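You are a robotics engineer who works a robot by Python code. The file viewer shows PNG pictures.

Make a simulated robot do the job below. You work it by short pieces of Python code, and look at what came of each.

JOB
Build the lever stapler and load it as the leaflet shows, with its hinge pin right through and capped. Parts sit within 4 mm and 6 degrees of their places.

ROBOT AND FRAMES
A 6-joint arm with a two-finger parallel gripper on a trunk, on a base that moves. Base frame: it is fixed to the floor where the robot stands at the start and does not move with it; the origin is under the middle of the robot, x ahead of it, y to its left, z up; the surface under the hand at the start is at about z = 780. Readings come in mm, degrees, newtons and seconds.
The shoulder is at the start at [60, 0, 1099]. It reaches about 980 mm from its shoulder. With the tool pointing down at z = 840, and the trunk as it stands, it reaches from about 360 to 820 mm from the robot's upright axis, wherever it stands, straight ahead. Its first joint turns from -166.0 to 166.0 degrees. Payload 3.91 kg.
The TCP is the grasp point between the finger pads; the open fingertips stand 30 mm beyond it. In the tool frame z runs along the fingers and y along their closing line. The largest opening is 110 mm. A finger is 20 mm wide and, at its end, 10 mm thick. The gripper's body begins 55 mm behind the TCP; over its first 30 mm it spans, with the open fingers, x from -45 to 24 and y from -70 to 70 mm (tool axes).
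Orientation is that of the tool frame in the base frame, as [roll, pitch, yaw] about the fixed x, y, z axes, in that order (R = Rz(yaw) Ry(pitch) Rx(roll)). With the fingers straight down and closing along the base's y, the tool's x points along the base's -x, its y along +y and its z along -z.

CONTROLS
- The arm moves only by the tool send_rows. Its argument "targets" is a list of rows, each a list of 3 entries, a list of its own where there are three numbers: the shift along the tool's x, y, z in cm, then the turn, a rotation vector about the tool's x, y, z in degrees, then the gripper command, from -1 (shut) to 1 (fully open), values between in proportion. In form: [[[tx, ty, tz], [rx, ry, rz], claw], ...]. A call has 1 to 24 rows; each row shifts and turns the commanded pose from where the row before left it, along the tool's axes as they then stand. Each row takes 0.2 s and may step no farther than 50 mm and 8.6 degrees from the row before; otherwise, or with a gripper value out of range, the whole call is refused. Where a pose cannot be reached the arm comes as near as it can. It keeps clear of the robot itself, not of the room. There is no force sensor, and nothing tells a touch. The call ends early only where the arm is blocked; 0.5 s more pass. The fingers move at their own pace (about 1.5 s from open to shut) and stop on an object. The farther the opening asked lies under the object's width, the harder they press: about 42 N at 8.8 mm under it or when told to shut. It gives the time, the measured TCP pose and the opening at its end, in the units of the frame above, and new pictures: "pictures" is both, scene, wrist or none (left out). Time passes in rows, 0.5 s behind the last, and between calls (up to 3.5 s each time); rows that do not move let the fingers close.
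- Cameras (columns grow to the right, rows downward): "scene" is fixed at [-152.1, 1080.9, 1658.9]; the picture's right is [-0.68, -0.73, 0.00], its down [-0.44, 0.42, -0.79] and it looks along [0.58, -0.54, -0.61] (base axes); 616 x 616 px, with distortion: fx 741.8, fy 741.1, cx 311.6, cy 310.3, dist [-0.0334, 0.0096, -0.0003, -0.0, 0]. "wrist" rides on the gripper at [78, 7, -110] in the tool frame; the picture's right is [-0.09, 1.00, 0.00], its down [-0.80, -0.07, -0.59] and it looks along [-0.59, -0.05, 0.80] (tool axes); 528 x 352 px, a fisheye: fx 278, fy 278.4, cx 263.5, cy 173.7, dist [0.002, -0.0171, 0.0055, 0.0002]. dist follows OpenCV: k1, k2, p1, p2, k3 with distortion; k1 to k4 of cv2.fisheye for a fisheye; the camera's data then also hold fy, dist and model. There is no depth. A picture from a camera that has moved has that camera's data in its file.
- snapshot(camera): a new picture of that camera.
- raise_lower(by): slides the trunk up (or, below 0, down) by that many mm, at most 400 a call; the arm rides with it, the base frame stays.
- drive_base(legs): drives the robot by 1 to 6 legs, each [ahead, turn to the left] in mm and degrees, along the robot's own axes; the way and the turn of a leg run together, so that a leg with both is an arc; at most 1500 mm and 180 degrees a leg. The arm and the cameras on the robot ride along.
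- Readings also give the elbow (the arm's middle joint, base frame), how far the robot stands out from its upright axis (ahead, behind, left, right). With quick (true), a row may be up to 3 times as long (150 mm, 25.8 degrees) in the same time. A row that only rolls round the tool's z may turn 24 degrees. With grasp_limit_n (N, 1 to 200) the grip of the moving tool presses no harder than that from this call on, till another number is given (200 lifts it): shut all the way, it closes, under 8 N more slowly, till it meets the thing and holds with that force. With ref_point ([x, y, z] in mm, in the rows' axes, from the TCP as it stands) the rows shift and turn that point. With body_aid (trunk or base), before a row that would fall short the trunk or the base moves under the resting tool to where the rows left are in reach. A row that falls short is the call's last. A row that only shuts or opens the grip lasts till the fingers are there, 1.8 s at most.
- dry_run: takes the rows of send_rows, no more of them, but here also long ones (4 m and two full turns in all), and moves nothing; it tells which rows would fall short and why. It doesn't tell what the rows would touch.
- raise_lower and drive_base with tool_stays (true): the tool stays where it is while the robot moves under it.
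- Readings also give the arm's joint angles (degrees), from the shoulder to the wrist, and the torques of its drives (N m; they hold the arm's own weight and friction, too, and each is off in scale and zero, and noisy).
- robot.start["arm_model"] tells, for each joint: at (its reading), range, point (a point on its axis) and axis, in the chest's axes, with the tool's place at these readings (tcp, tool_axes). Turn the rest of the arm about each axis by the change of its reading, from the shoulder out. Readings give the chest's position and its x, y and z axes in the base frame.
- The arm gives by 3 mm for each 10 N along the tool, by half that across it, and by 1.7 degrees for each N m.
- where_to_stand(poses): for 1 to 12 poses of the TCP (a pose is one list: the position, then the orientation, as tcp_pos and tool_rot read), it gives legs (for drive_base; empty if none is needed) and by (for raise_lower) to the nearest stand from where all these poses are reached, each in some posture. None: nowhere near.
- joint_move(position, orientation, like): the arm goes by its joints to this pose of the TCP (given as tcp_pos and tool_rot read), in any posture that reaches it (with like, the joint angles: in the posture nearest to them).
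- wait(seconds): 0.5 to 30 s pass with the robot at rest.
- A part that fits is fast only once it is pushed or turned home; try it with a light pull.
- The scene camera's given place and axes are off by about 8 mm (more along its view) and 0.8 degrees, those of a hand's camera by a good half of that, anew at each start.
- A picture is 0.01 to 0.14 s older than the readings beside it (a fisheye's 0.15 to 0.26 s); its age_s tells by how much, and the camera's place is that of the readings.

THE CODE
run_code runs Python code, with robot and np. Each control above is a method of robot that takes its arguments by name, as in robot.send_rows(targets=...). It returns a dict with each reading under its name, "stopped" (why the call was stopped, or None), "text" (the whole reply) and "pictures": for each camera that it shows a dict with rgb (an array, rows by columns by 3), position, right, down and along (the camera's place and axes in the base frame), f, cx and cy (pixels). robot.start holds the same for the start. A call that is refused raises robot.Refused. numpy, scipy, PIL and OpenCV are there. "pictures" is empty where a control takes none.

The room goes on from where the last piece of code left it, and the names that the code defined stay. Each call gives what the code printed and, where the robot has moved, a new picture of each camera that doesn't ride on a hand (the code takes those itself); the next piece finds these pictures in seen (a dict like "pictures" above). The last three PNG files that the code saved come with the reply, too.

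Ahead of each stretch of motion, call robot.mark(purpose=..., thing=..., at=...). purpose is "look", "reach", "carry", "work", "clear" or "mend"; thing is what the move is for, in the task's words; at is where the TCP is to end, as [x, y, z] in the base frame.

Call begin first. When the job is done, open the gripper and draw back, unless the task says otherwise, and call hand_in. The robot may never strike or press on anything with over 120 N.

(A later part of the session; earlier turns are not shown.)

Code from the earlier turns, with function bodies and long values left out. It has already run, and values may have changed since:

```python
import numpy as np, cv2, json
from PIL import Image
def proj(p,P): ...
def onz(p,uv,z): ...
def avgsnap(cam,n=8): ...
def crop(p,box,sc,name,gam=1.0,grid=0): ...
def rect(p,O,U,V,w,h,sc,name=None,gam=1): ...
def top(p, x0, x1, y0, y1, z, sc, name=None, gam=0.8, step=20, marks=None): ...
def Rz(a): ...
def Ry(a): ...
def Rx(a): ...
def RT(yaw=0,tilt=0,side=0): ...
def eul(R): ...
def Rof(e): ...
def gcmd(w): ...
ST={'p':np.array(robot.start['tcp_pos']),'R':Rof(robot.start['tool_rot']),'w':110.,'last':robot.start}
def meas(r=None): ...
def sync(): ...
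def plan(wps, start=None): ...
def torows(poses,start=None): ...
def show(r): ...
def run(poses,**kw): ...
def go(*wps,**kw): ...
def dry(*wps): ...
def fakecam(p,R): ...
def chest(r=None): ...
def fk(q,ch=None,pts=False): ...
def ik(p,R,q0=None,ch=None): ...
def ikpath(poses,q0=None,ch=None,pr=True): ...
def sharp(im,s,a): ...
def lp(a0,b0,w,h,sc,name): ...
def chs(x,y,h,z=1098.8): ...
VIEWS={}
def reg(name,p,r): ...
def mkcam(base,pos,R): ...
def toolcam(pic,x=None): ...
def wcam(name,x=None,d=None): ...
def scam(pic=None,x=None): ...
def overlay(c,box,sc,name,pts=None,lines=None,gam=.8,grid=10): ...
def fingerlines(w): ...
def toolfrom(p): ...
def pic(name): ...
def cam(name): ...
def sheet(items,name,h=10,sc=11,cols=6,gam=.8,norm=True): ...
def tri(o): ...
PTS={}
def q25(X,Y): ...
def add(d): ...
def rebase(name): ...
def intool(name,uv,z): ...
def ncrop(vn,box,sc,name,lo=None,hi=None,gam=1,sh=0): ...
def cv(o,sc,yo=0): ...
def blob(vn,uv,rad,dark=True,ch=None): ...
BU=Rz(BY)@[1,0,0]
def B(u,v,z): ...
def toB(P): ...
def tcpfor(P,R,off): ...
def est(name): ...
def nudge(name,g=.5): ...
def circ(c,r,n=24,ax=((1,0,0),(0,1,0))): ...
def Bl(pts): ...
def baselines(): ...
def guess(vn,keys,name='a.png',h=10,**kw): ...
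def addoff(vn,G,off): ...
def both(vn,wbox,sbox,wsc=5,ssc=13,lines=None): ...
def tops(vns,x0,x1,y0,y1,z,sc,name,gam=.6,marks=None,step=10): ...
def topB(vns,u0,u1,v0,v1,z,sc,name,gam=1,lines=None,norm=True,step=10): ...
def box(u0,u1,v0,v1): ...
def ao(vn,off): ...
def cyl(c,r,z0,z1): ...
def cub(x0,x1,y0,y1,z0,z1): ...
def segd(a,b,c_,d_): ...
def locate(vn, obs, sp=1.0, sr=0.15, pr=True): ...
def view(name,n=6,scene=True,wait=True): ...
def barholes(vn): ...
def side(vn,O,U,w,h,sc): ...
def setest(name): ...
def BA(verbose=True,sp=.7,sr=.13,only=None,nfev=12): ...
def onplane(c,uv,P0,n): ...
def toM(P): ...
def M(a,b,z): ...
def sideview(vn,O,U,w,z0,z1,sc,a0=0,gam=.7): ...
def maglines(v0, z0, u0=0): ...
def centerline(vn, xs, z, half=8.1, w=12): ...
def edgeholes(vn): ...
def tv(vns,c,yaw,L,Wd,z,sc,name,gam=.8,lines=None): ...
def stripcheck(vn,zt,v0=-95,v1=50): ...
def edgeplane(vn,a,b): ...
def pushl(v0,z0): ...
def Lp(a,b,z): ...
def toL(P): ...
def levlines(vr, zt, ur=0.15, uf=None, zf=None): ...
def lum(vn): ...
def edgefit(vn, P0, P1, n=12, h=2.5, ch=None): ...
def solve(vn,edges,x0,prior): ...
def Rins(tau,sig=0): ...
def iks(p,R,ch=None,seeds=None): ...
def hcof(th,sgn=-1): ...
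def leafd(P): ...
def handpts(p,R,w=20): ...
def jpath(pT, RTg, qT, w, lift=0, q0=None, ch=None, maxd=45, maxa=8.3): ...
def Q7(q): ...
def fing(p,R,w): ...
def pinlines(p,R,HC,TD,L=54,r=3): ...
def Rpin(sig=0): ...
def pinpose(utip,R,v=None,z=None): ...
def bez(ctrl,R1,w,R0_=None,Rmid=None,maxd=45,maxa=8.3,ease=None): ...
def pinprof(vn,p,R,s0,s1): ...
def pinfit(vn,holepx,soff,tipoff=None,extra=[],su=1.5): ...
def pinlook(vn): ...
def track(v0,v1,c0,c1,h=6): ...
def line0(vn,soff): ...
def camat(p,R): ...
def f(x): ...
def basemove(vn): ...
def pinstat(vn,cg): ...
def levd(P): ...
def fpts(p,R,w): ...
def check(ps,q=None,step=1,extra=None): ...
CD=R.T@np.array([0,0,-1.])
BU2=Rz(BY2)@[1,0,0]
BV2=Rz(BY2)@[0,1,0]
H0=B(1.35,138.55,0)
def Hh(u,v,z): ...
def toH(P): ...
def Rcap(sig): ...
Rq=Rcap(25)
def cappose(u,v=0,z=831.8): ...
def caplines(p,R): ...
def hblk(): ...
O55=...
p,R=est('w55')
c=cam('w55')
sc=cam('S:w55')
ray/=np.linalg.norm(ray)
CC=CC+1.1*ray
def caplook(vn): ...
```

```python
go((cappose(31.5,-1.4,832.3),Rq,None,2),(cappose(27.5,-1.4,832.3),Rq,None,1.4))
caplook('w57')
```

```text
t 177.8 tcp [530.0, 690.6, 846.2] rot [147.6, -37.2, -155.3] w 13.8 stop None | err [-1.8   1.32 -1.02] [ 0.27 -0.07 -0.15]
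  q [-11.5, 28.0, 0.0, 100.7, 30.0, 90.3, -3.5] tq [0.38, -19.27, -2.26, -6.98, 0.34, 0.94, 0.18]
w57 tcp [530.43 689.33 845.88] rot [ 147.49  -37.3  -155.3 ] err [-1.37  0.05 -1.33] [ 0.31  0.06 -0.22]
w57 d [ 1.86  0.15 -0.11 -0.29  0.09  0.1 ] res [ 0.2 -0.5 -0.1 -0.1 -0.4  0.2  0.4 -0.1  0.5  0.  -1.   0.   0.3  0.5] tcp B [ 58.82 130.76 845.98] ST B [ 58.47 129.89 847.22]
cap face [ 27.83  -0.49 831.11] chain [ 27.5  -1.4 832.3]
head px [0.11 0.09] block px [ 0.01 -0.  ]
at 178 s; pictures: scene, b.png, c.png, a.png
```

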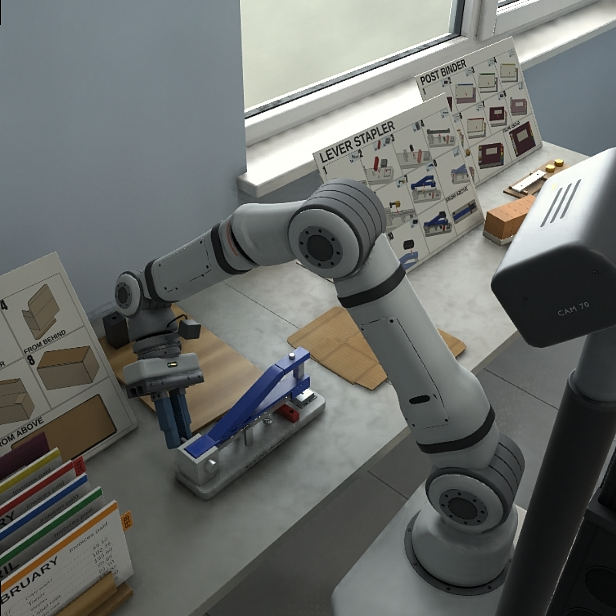

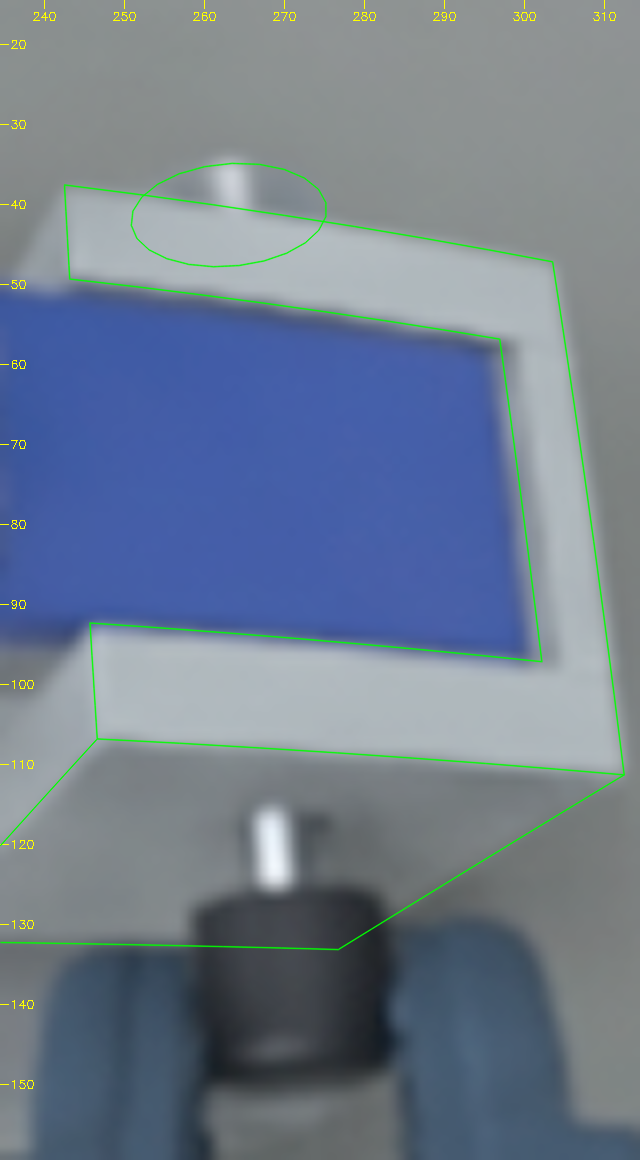

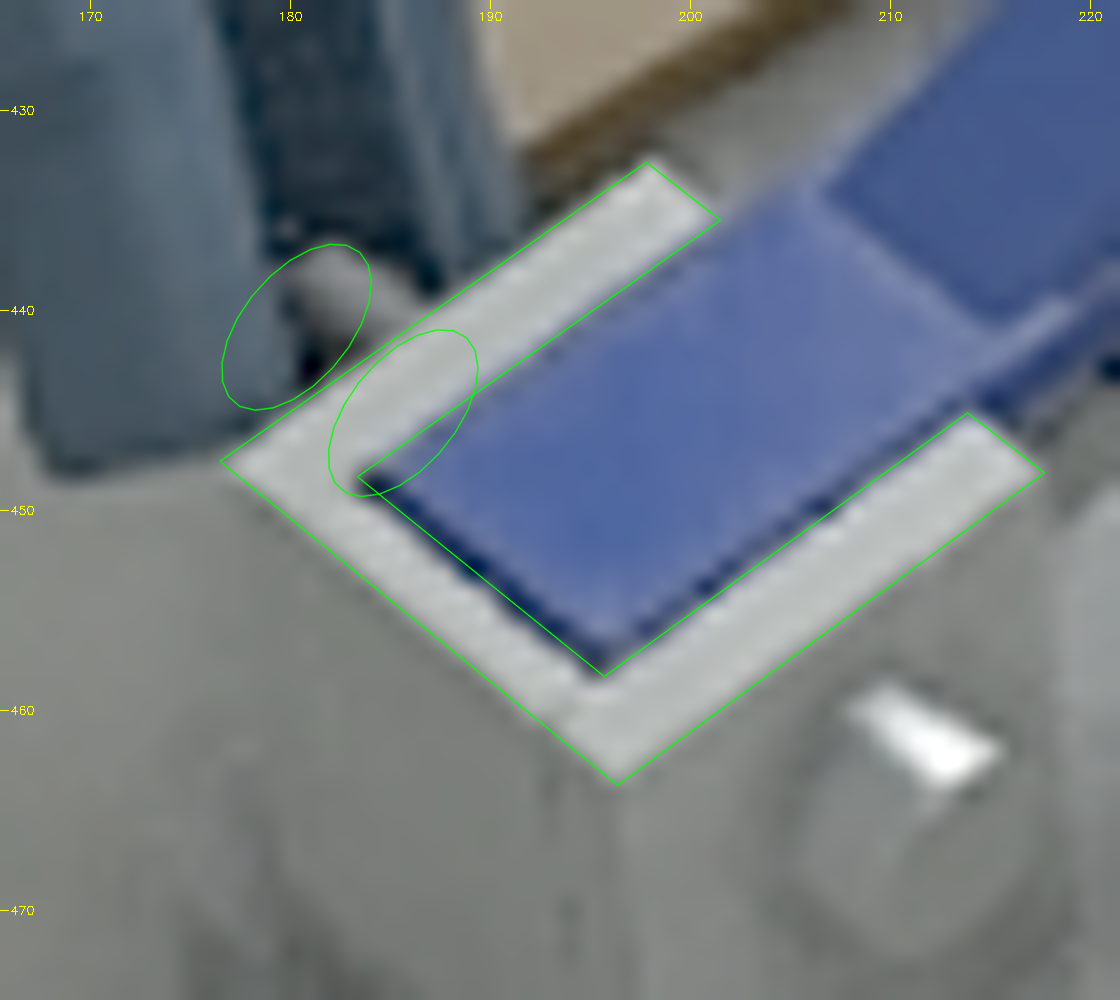

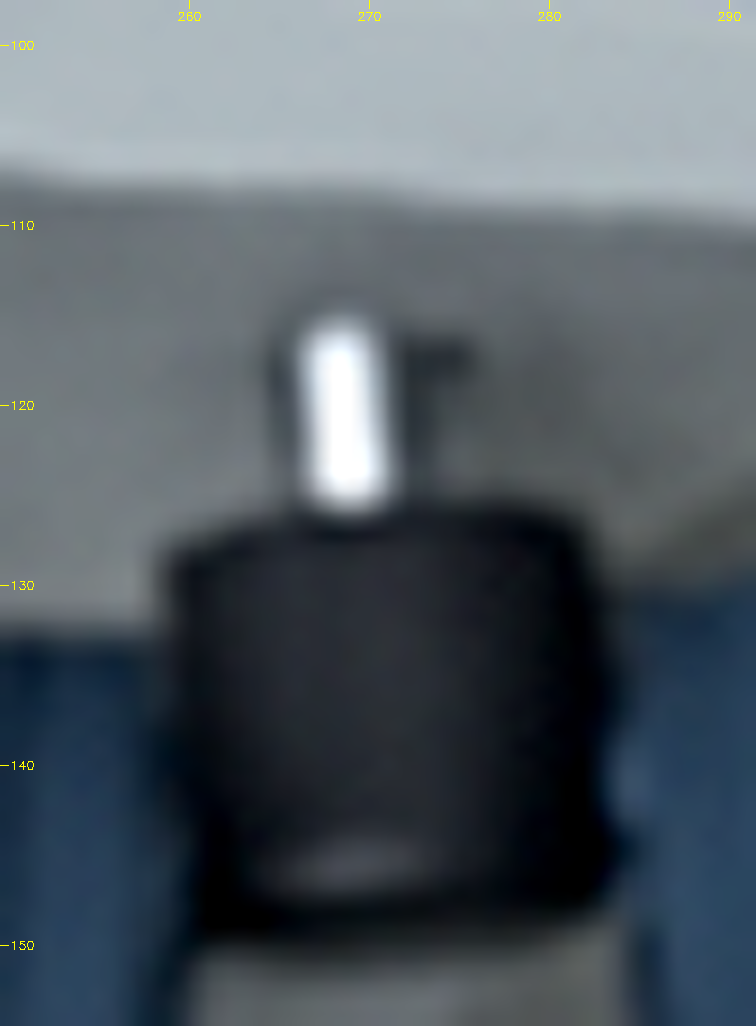

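```python
go((cappose(20.3,-1.5,832.5),Rq,None,1.3))
caplook('w58')
```

```text
t 179.6 tcp [525.2, 688.1, 845.3] rot [147.5, -37.3, -155.4] w 13.8 stop None | err [ 0.58 -0.56 -2.12] [ 0.3   0.05 -0.31]
  q [-11.6, 27.3, 0.0, 102.0, 30.1, 89.7, -3.7] tq [1.22, -18.78, -2.27, -6.6, 0.21, 1.15, 0.1]
w58 tcp [525.19 687.99 846.66] rot [ 147.52  -37.32 -155.4 ] err [ 0.57 -0.67 -0.76] [ 0.28  0.06 -0.3 ]
w58 d [ 0.8   0.77  0.9   0.01 -0.54  0.04] res [ 0.5 -0.7 -0.4 -0.1 -0.9  0.   0.4 -0.2  0.2 -0.1 -0.2  1.2  0.4  0. ] tcp B [ 52.64 129.84 846.93] ST B [ 51.27 129.84 847.42]
cap face [ 21.84  -1.28 831.79] chain [ 20.3  -1.5 832.5]
head px [0.12 0.15] block px [ 0. -0.]
at 180 s; pictures: scene, b.png, c.png, a.png
```

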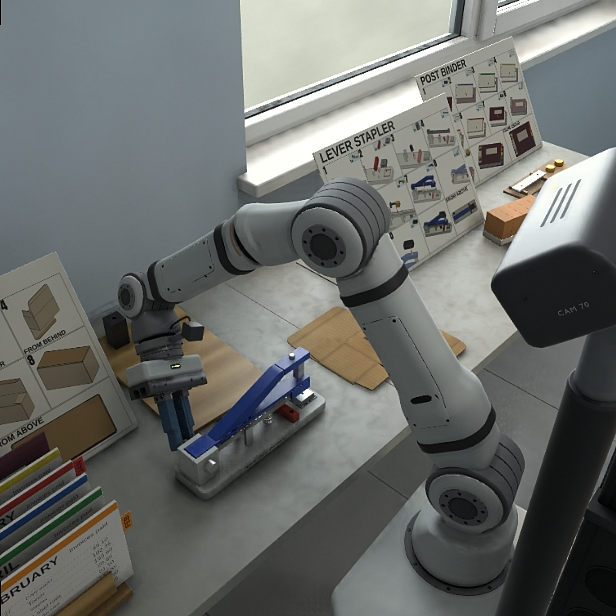

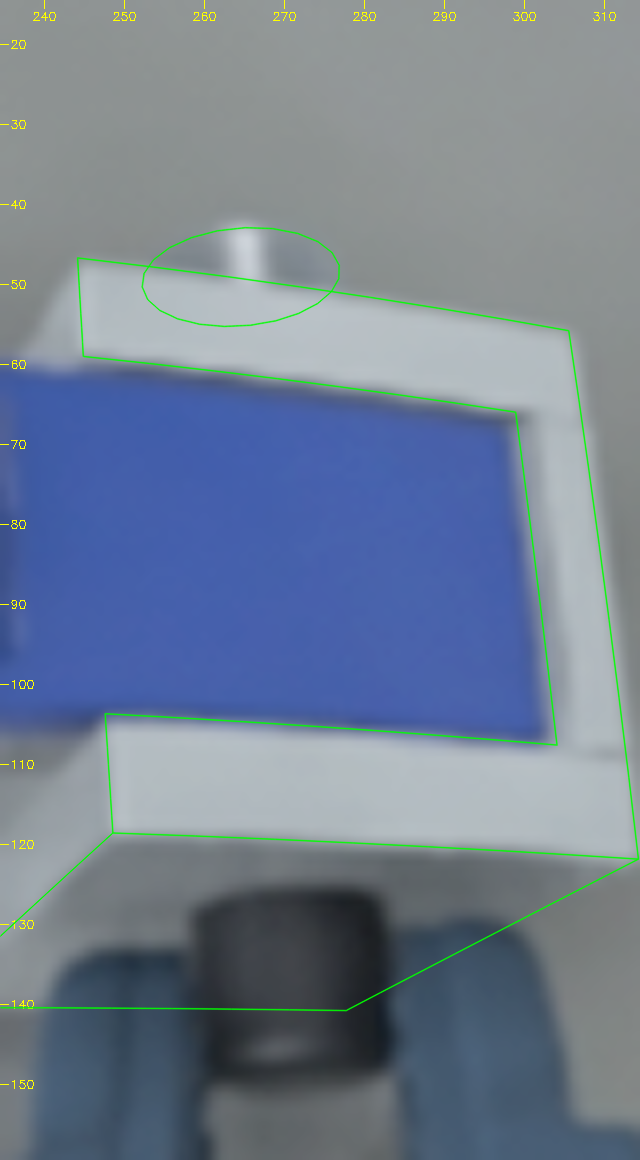

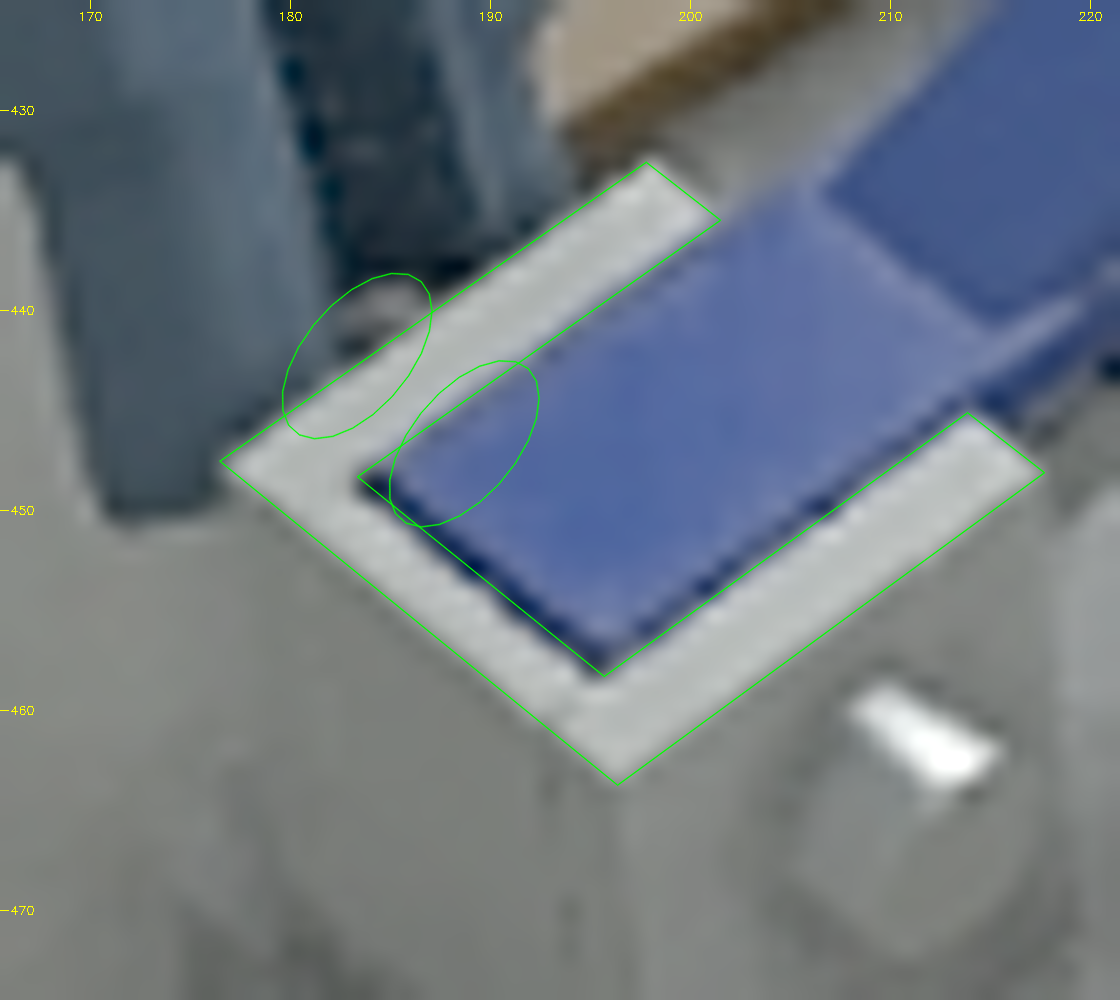

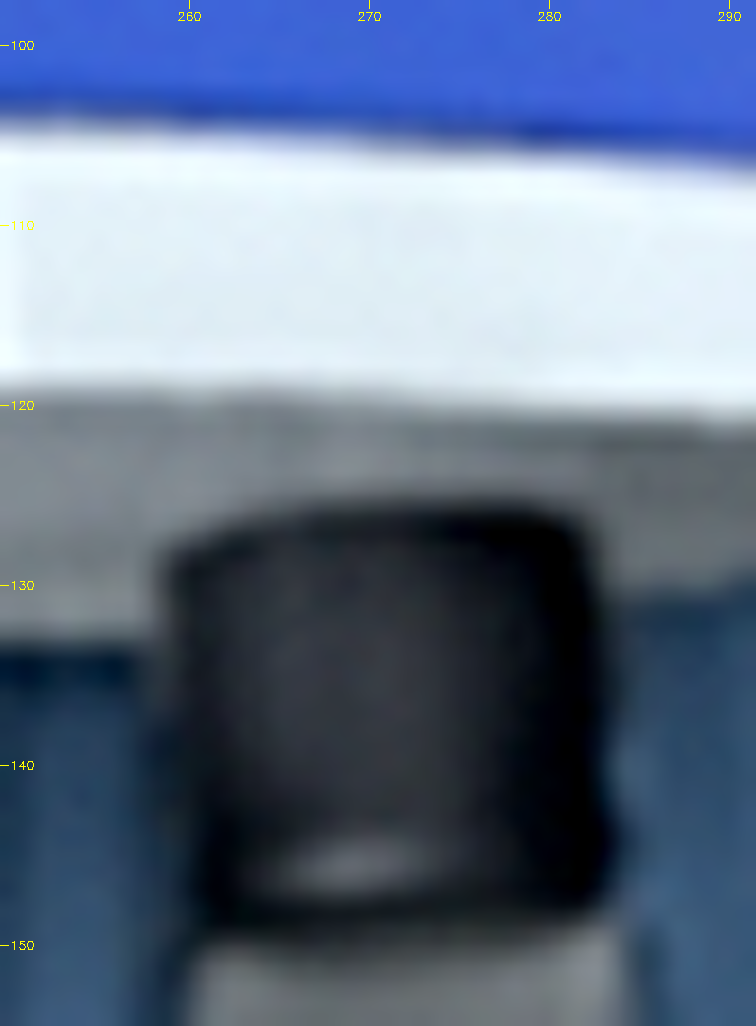

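```python
go((cappose(18.3,-1.5,832.5),Rq,None,1))
caplook('w59')
for vn in('w58','w59'):
    g=lum(vn).mean(2); print(vn,np.round(g[38:54,264:267].mean(1)).astype(int),np.round(g[116:130,268:273].mean(1)).astype(int))
```

```text
t 180.6 tcp [524.5, 688.4, 845.7] rot [147.6, -37.0, -155.5] w 13.8 stop None | err [ 1.87 -0.11 -1.72] [ 0.35 -0.25 -0.35]
  q [-11.6, 27.0, 0.0, 102.3, 30.1, 89.5, -3.6] tq [-1.05, -17.45, -2.4, -4.86, 0.14, 2.12, 0.16]
w59 tcp [524.1  687.67 845.73] rot [ 147.58  -37.13 -155.43] err [ 1.47 -0.84 -1.69] [ 0.32 -0.12 -0.3 ]
w59 d [ 1.67  0.7   1.59 -0.04 -0.4  -0.04] res [ 0.6 -0.6 -0.3 -0.1 -0.9  0.   0.1  0.   0.1 -0.1  0.2  1.   0.2 -0.1] tcp B [ 52.56 129.81 847.3 ] ST B [ 49.27 129.85 847.42]
cap face [ 21.78  -1.27 832.14] chain [ 18.3  -1.5 832.5]
head px [0.24 0.35] block px [0.1  0.08]
w58 [112 111 110 112 126 158 181 186 180 177 176 172 169 169 170 170] [159 160 155 134 108  90  86  85  80  62  40  30  31  33]
w59 [111 110 109 109 114 148 191 199 191 184 180 174 169 169 170 170] [156 155 155 148 123  91  79  79  75  59  39  30  32  33]
at 181 s; pictures: scene, b.png, c.png, a.png
```

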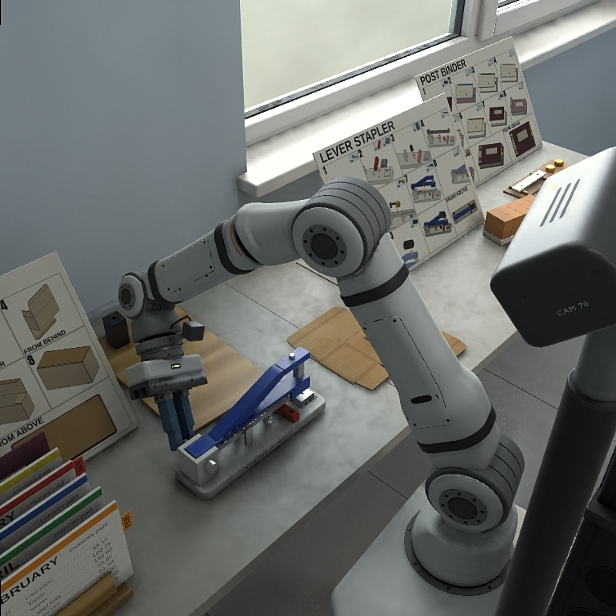

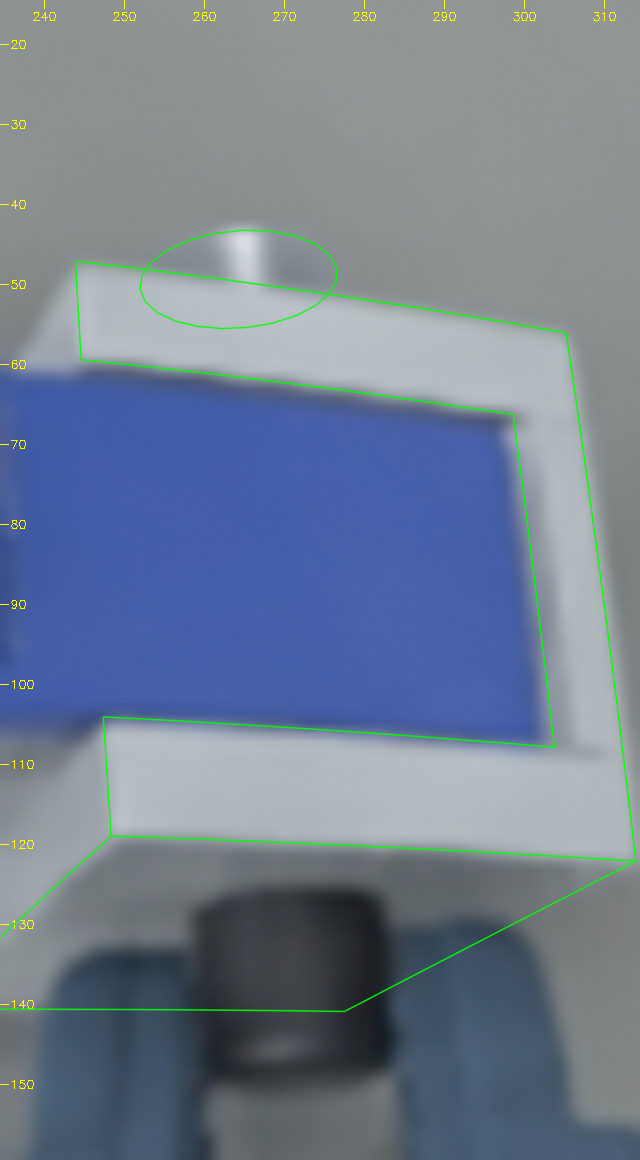

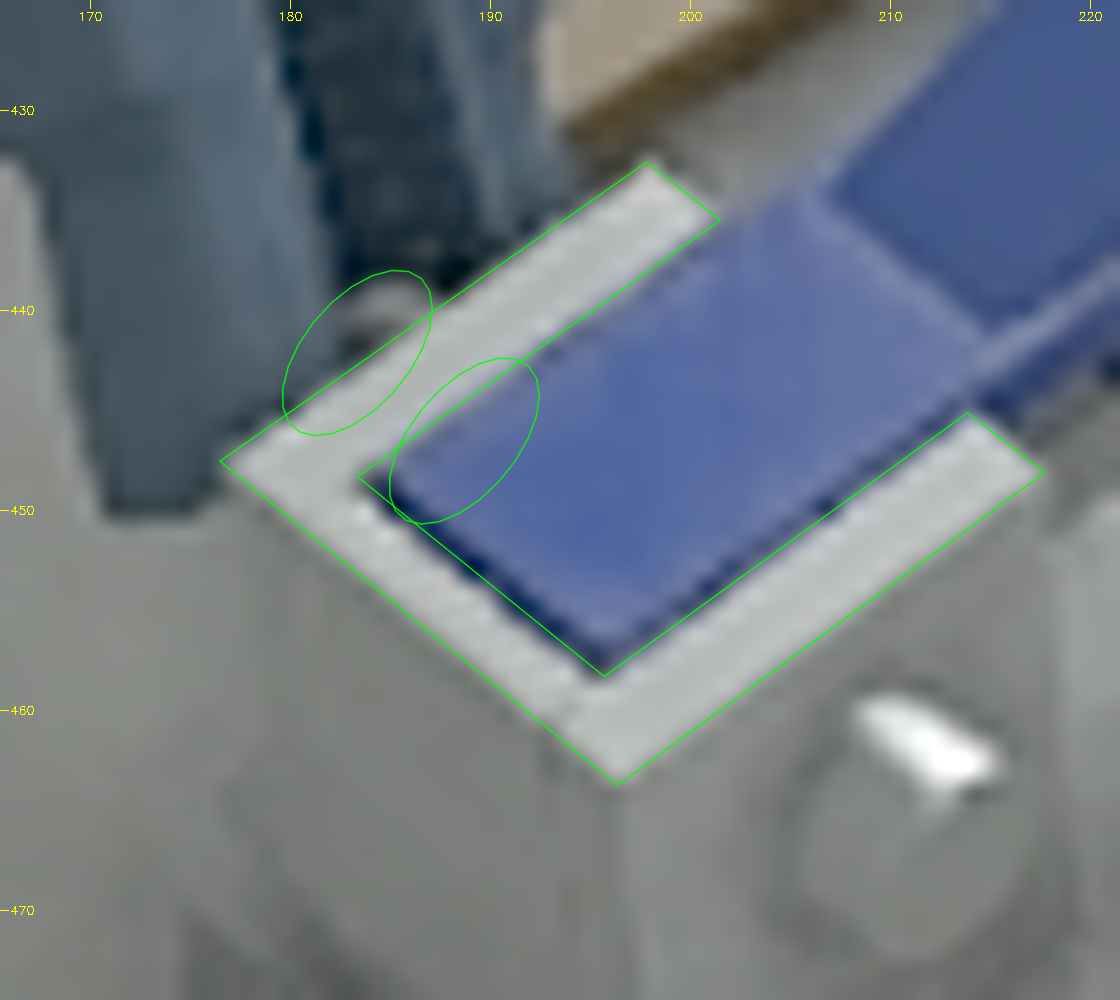

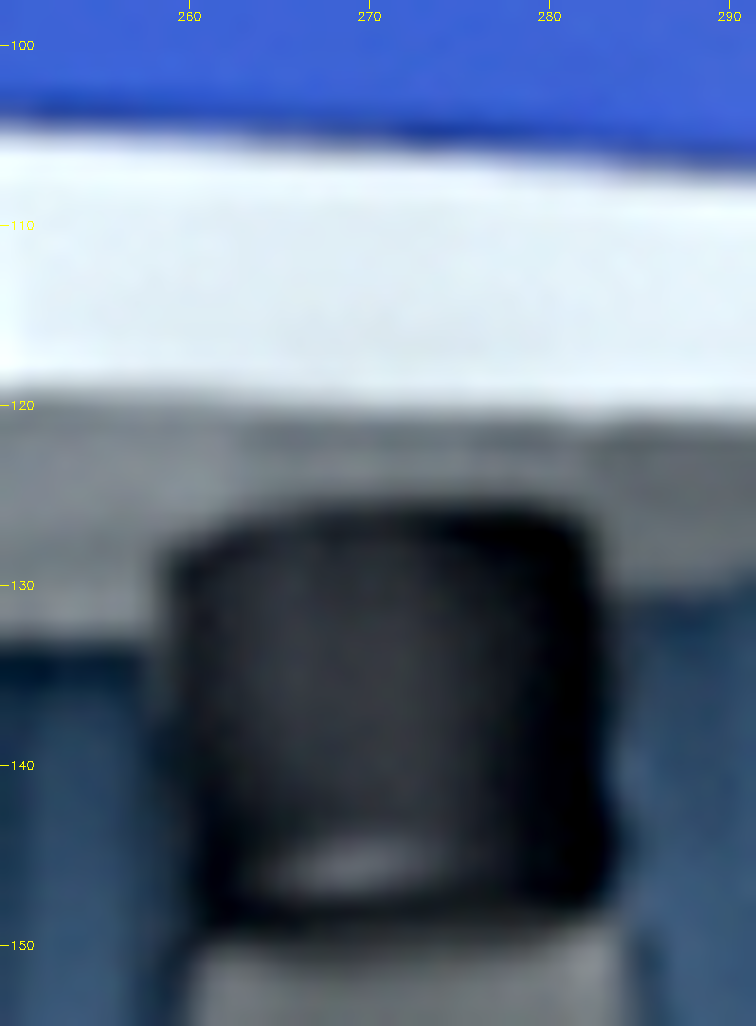

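```python
go((cappose(24.3,-1.5,832.5),Rq,None,2))
caplook('w60')
for vn in('w59','w60'):
    g=lum(vn).mean(2); print(vn,np.round(g[36:54,264:267].mean(1)).astype(int),np.round(g[112:130,268:273].mean(1)).astype(int))
print(ST['last']['joint torques'])
```

```text
t 182.2 tcp [526.9, 689.4, 846.1] rot [147.6, -37.2, -155.3] w 13.8 stop None | err [-1.71  0.45 -1.32] [ 0.27 -0.07 -0.15]
  q [-11.6, 27.6, 0.0, 101.4, 30.0, 90.0, -3.6] tq [1.12, -18.52, -2.38, -7.26, 0.28, 1.07, 0.13]
w60 tcp [528.25 689.19 846.73] rot [ 147.43  -37.22 -155.26] err [-0.36  0.24 -0.69] [ 0.38  0.   -0.21]
w60 d [ 1.49 -0.15 -0.23 -0.21  0.01 -0.05] res [ 0.7 -0.4 -0.   0.  -0.5 -0.1  0.6  0.  -0.2 -0.1 -1.1  0.3  0.3  0.5] tcp B [ 55.69 129.98 846.18] ST B [ 55.27 129.81 847.42]
cap face [ 24.76  -1.18 831.26] chain [ 24.3  -1.5 832.5]
head px [0.19 0.34] block px [0.12 0.1 ]
w59 [112 111 111 110 109 109 114 148 191 199 191 184 180 174 169 169 170 170] [160 160 159 158 156 155 155 148 123  91  79  79  75  59  39  30  32  33]
w60 [110 111 123 150 173 178 176 174 170 163 157 157 157 158 158 159 160 161] [162 155 123  90  79  77  75  74  82 118 159 173 164 124  70  40  39  40]
[0.8, -18.63, -2.52, -7.02, 0.29, 1.03, 0.12]
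at 183 s; pictures: scene, b.png, c.png, a.png
```

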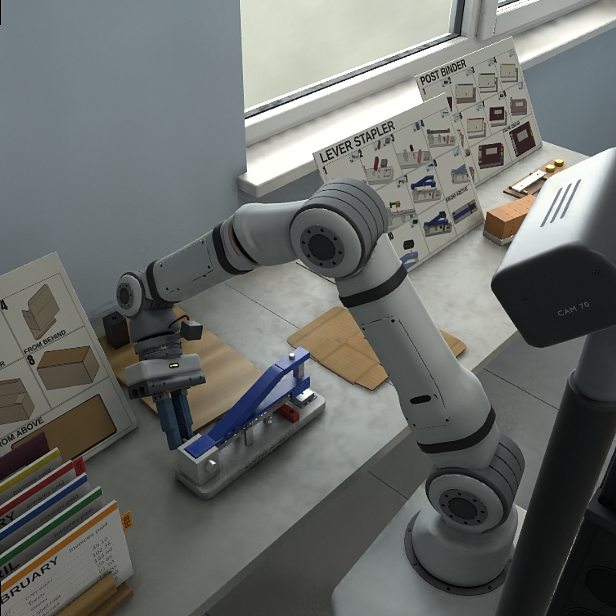

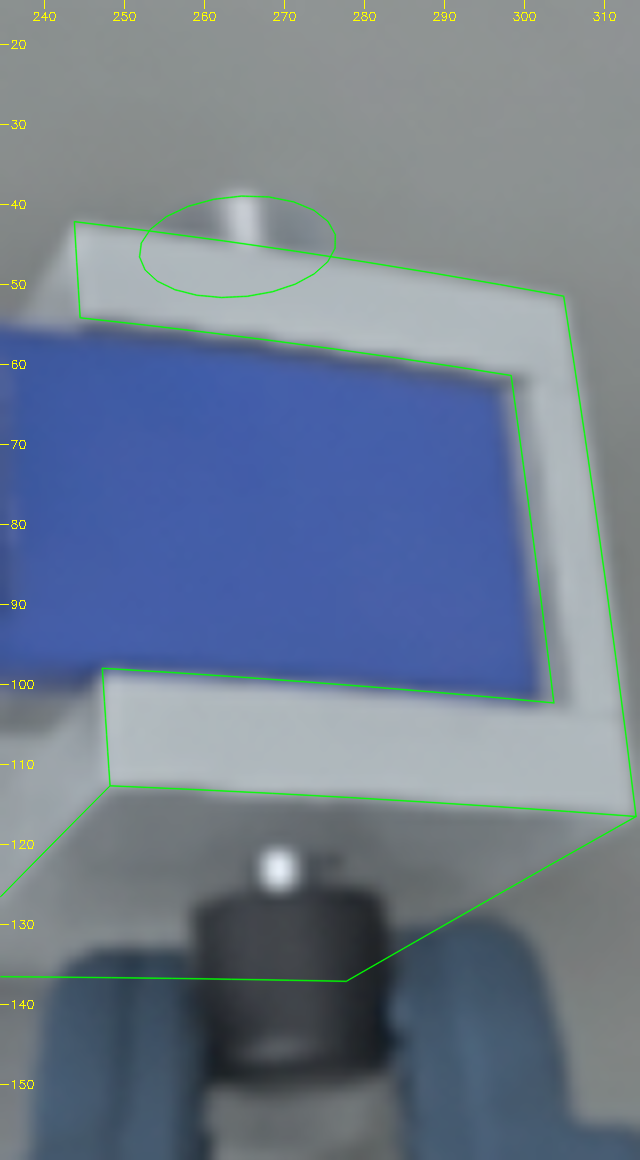

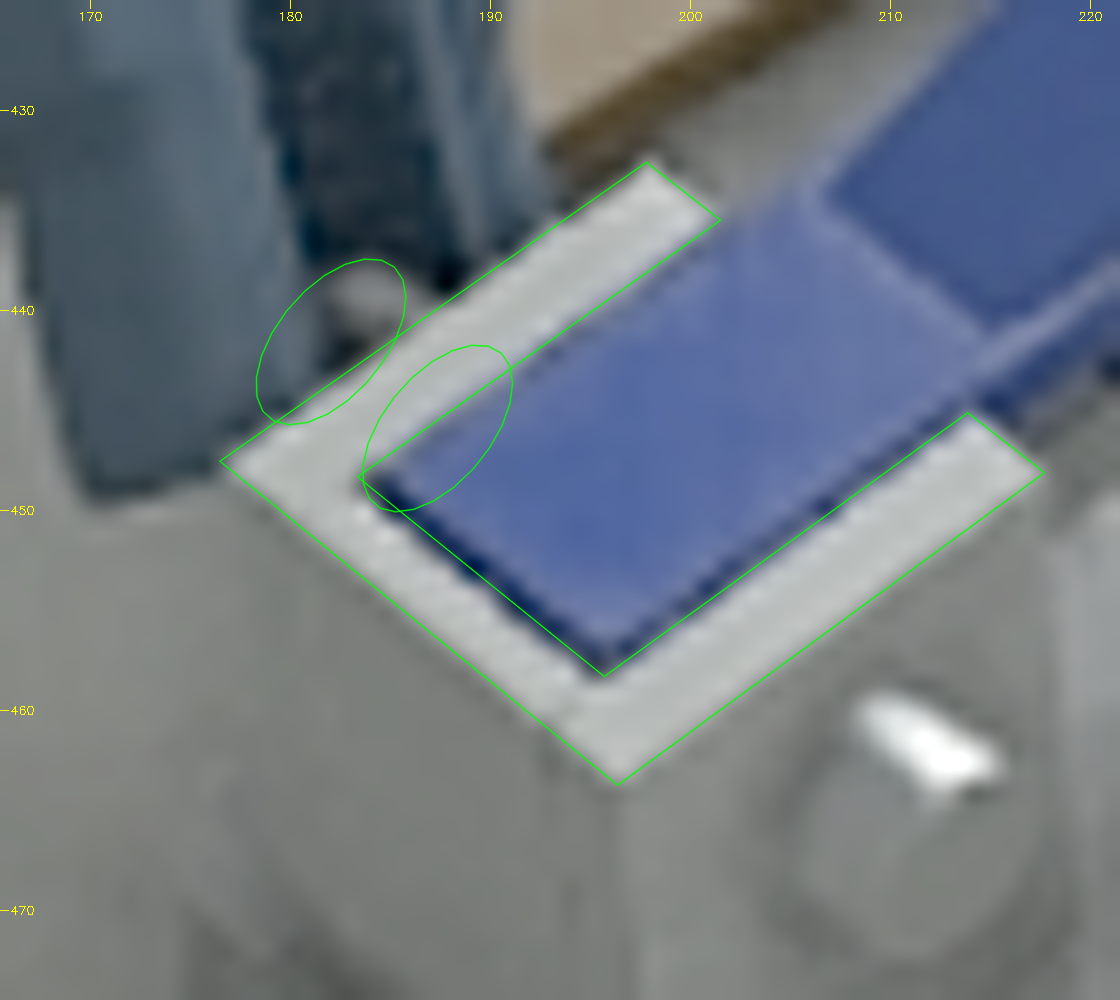

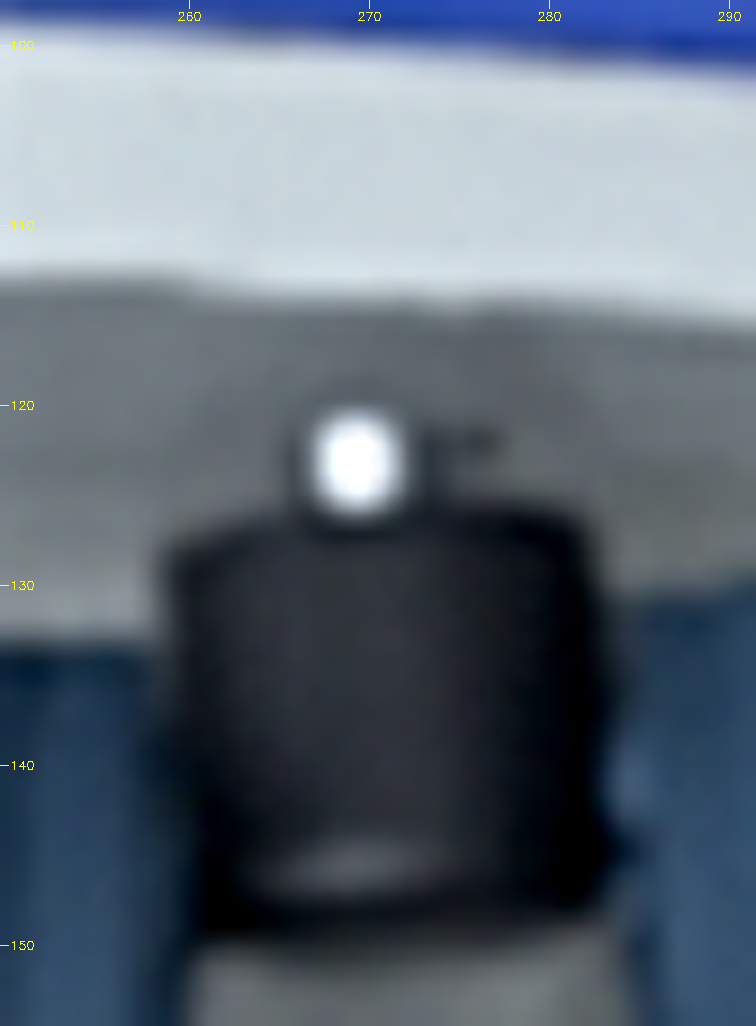

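```python
import glob,os
print(sorted(glob.glob('*.png')))
# which wrist views saw the leaflet best
sc=cam('S')
BL=onz(sc,(366.5,299),781)[0]; BR=onz(sc,(484,225),781)[0]; print(BL,BR,PTS.get('lBL'))
U=(BR-BL)/np.linalg.norm(BR-BL); N=np.array([-U[1],U[0],0])
TL=onplane(sc,(313,153),BL,U)[0]; print(TL)
V=(BL-TL)/np.linalg.norm(BL-TL); Wd=np.linalg.norm(BR-BL); Ht=np.linalg.norm(BL-TL); print(Wd,Ht)
P9=TL+U*Wd*.125+V*Ht*.85
for vn in VIEWS:
    c=cam(vn); q=proj(c,[P9,P9+U*50,P9+V*50])
    if 10<q[0,0]<518 and 10<q[0,1]<342 and (P9-c['position'])@c['along']>0: print(vn,q[0].round(0),np.linalg.norm(q[1]-q[0]).round(0),np.linalg.norm(q[2]-q[0]).round(0))
```

```text
['a.png', 'b.png', 'c.png', 'w.png']
[613.73 188.22 781.  ] [ 627.74 -215.94  781.  ] [610.19 192.52 781.34]
[ 767.98  193.56 1037.64]
404.4042902777295 299.47220503957175
w0 [372. 137.] 29.0 26.0
w1 [419.  19.] 43.0 40.0
w2 [48. 94.] 19.0 26.0
w3 [ 33. 221.] 12.0 28.0
w4 [ 26. 262.] 9.0 32.0
g1 [ 17. 282.] 7.0 33.0
w5 [ 41. 194.] 16.0 28.0
w6 [ 11. 237.] 16.0 32.0
at 183 s; pictures: none, as the robot has not moved
```

```python
T=[]
for vn in['w1','w0','S:w42','w35']:
    im=rect(cam(vn),TL+V*Ht*.36-U*8,U,V,Wd+16,Ht*.66,3.6).astype(float)
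    lo,hi=np.percentile(im,2),np.percentile(im,99); T.append((np.clip((im-lo)/(hi-lo),0,1)*255).astype(np.uint8))
Image.fromarray(np.vstack(T[:2])).save('a.png'); Image.fromarray(np.vstack(T[2:])).save('b.png')
ncrop('w1',(370,0,470,70),12,'c.png',sh=1)
```

```text
at 183 s; pictures: a.png, b.png, c.png
```

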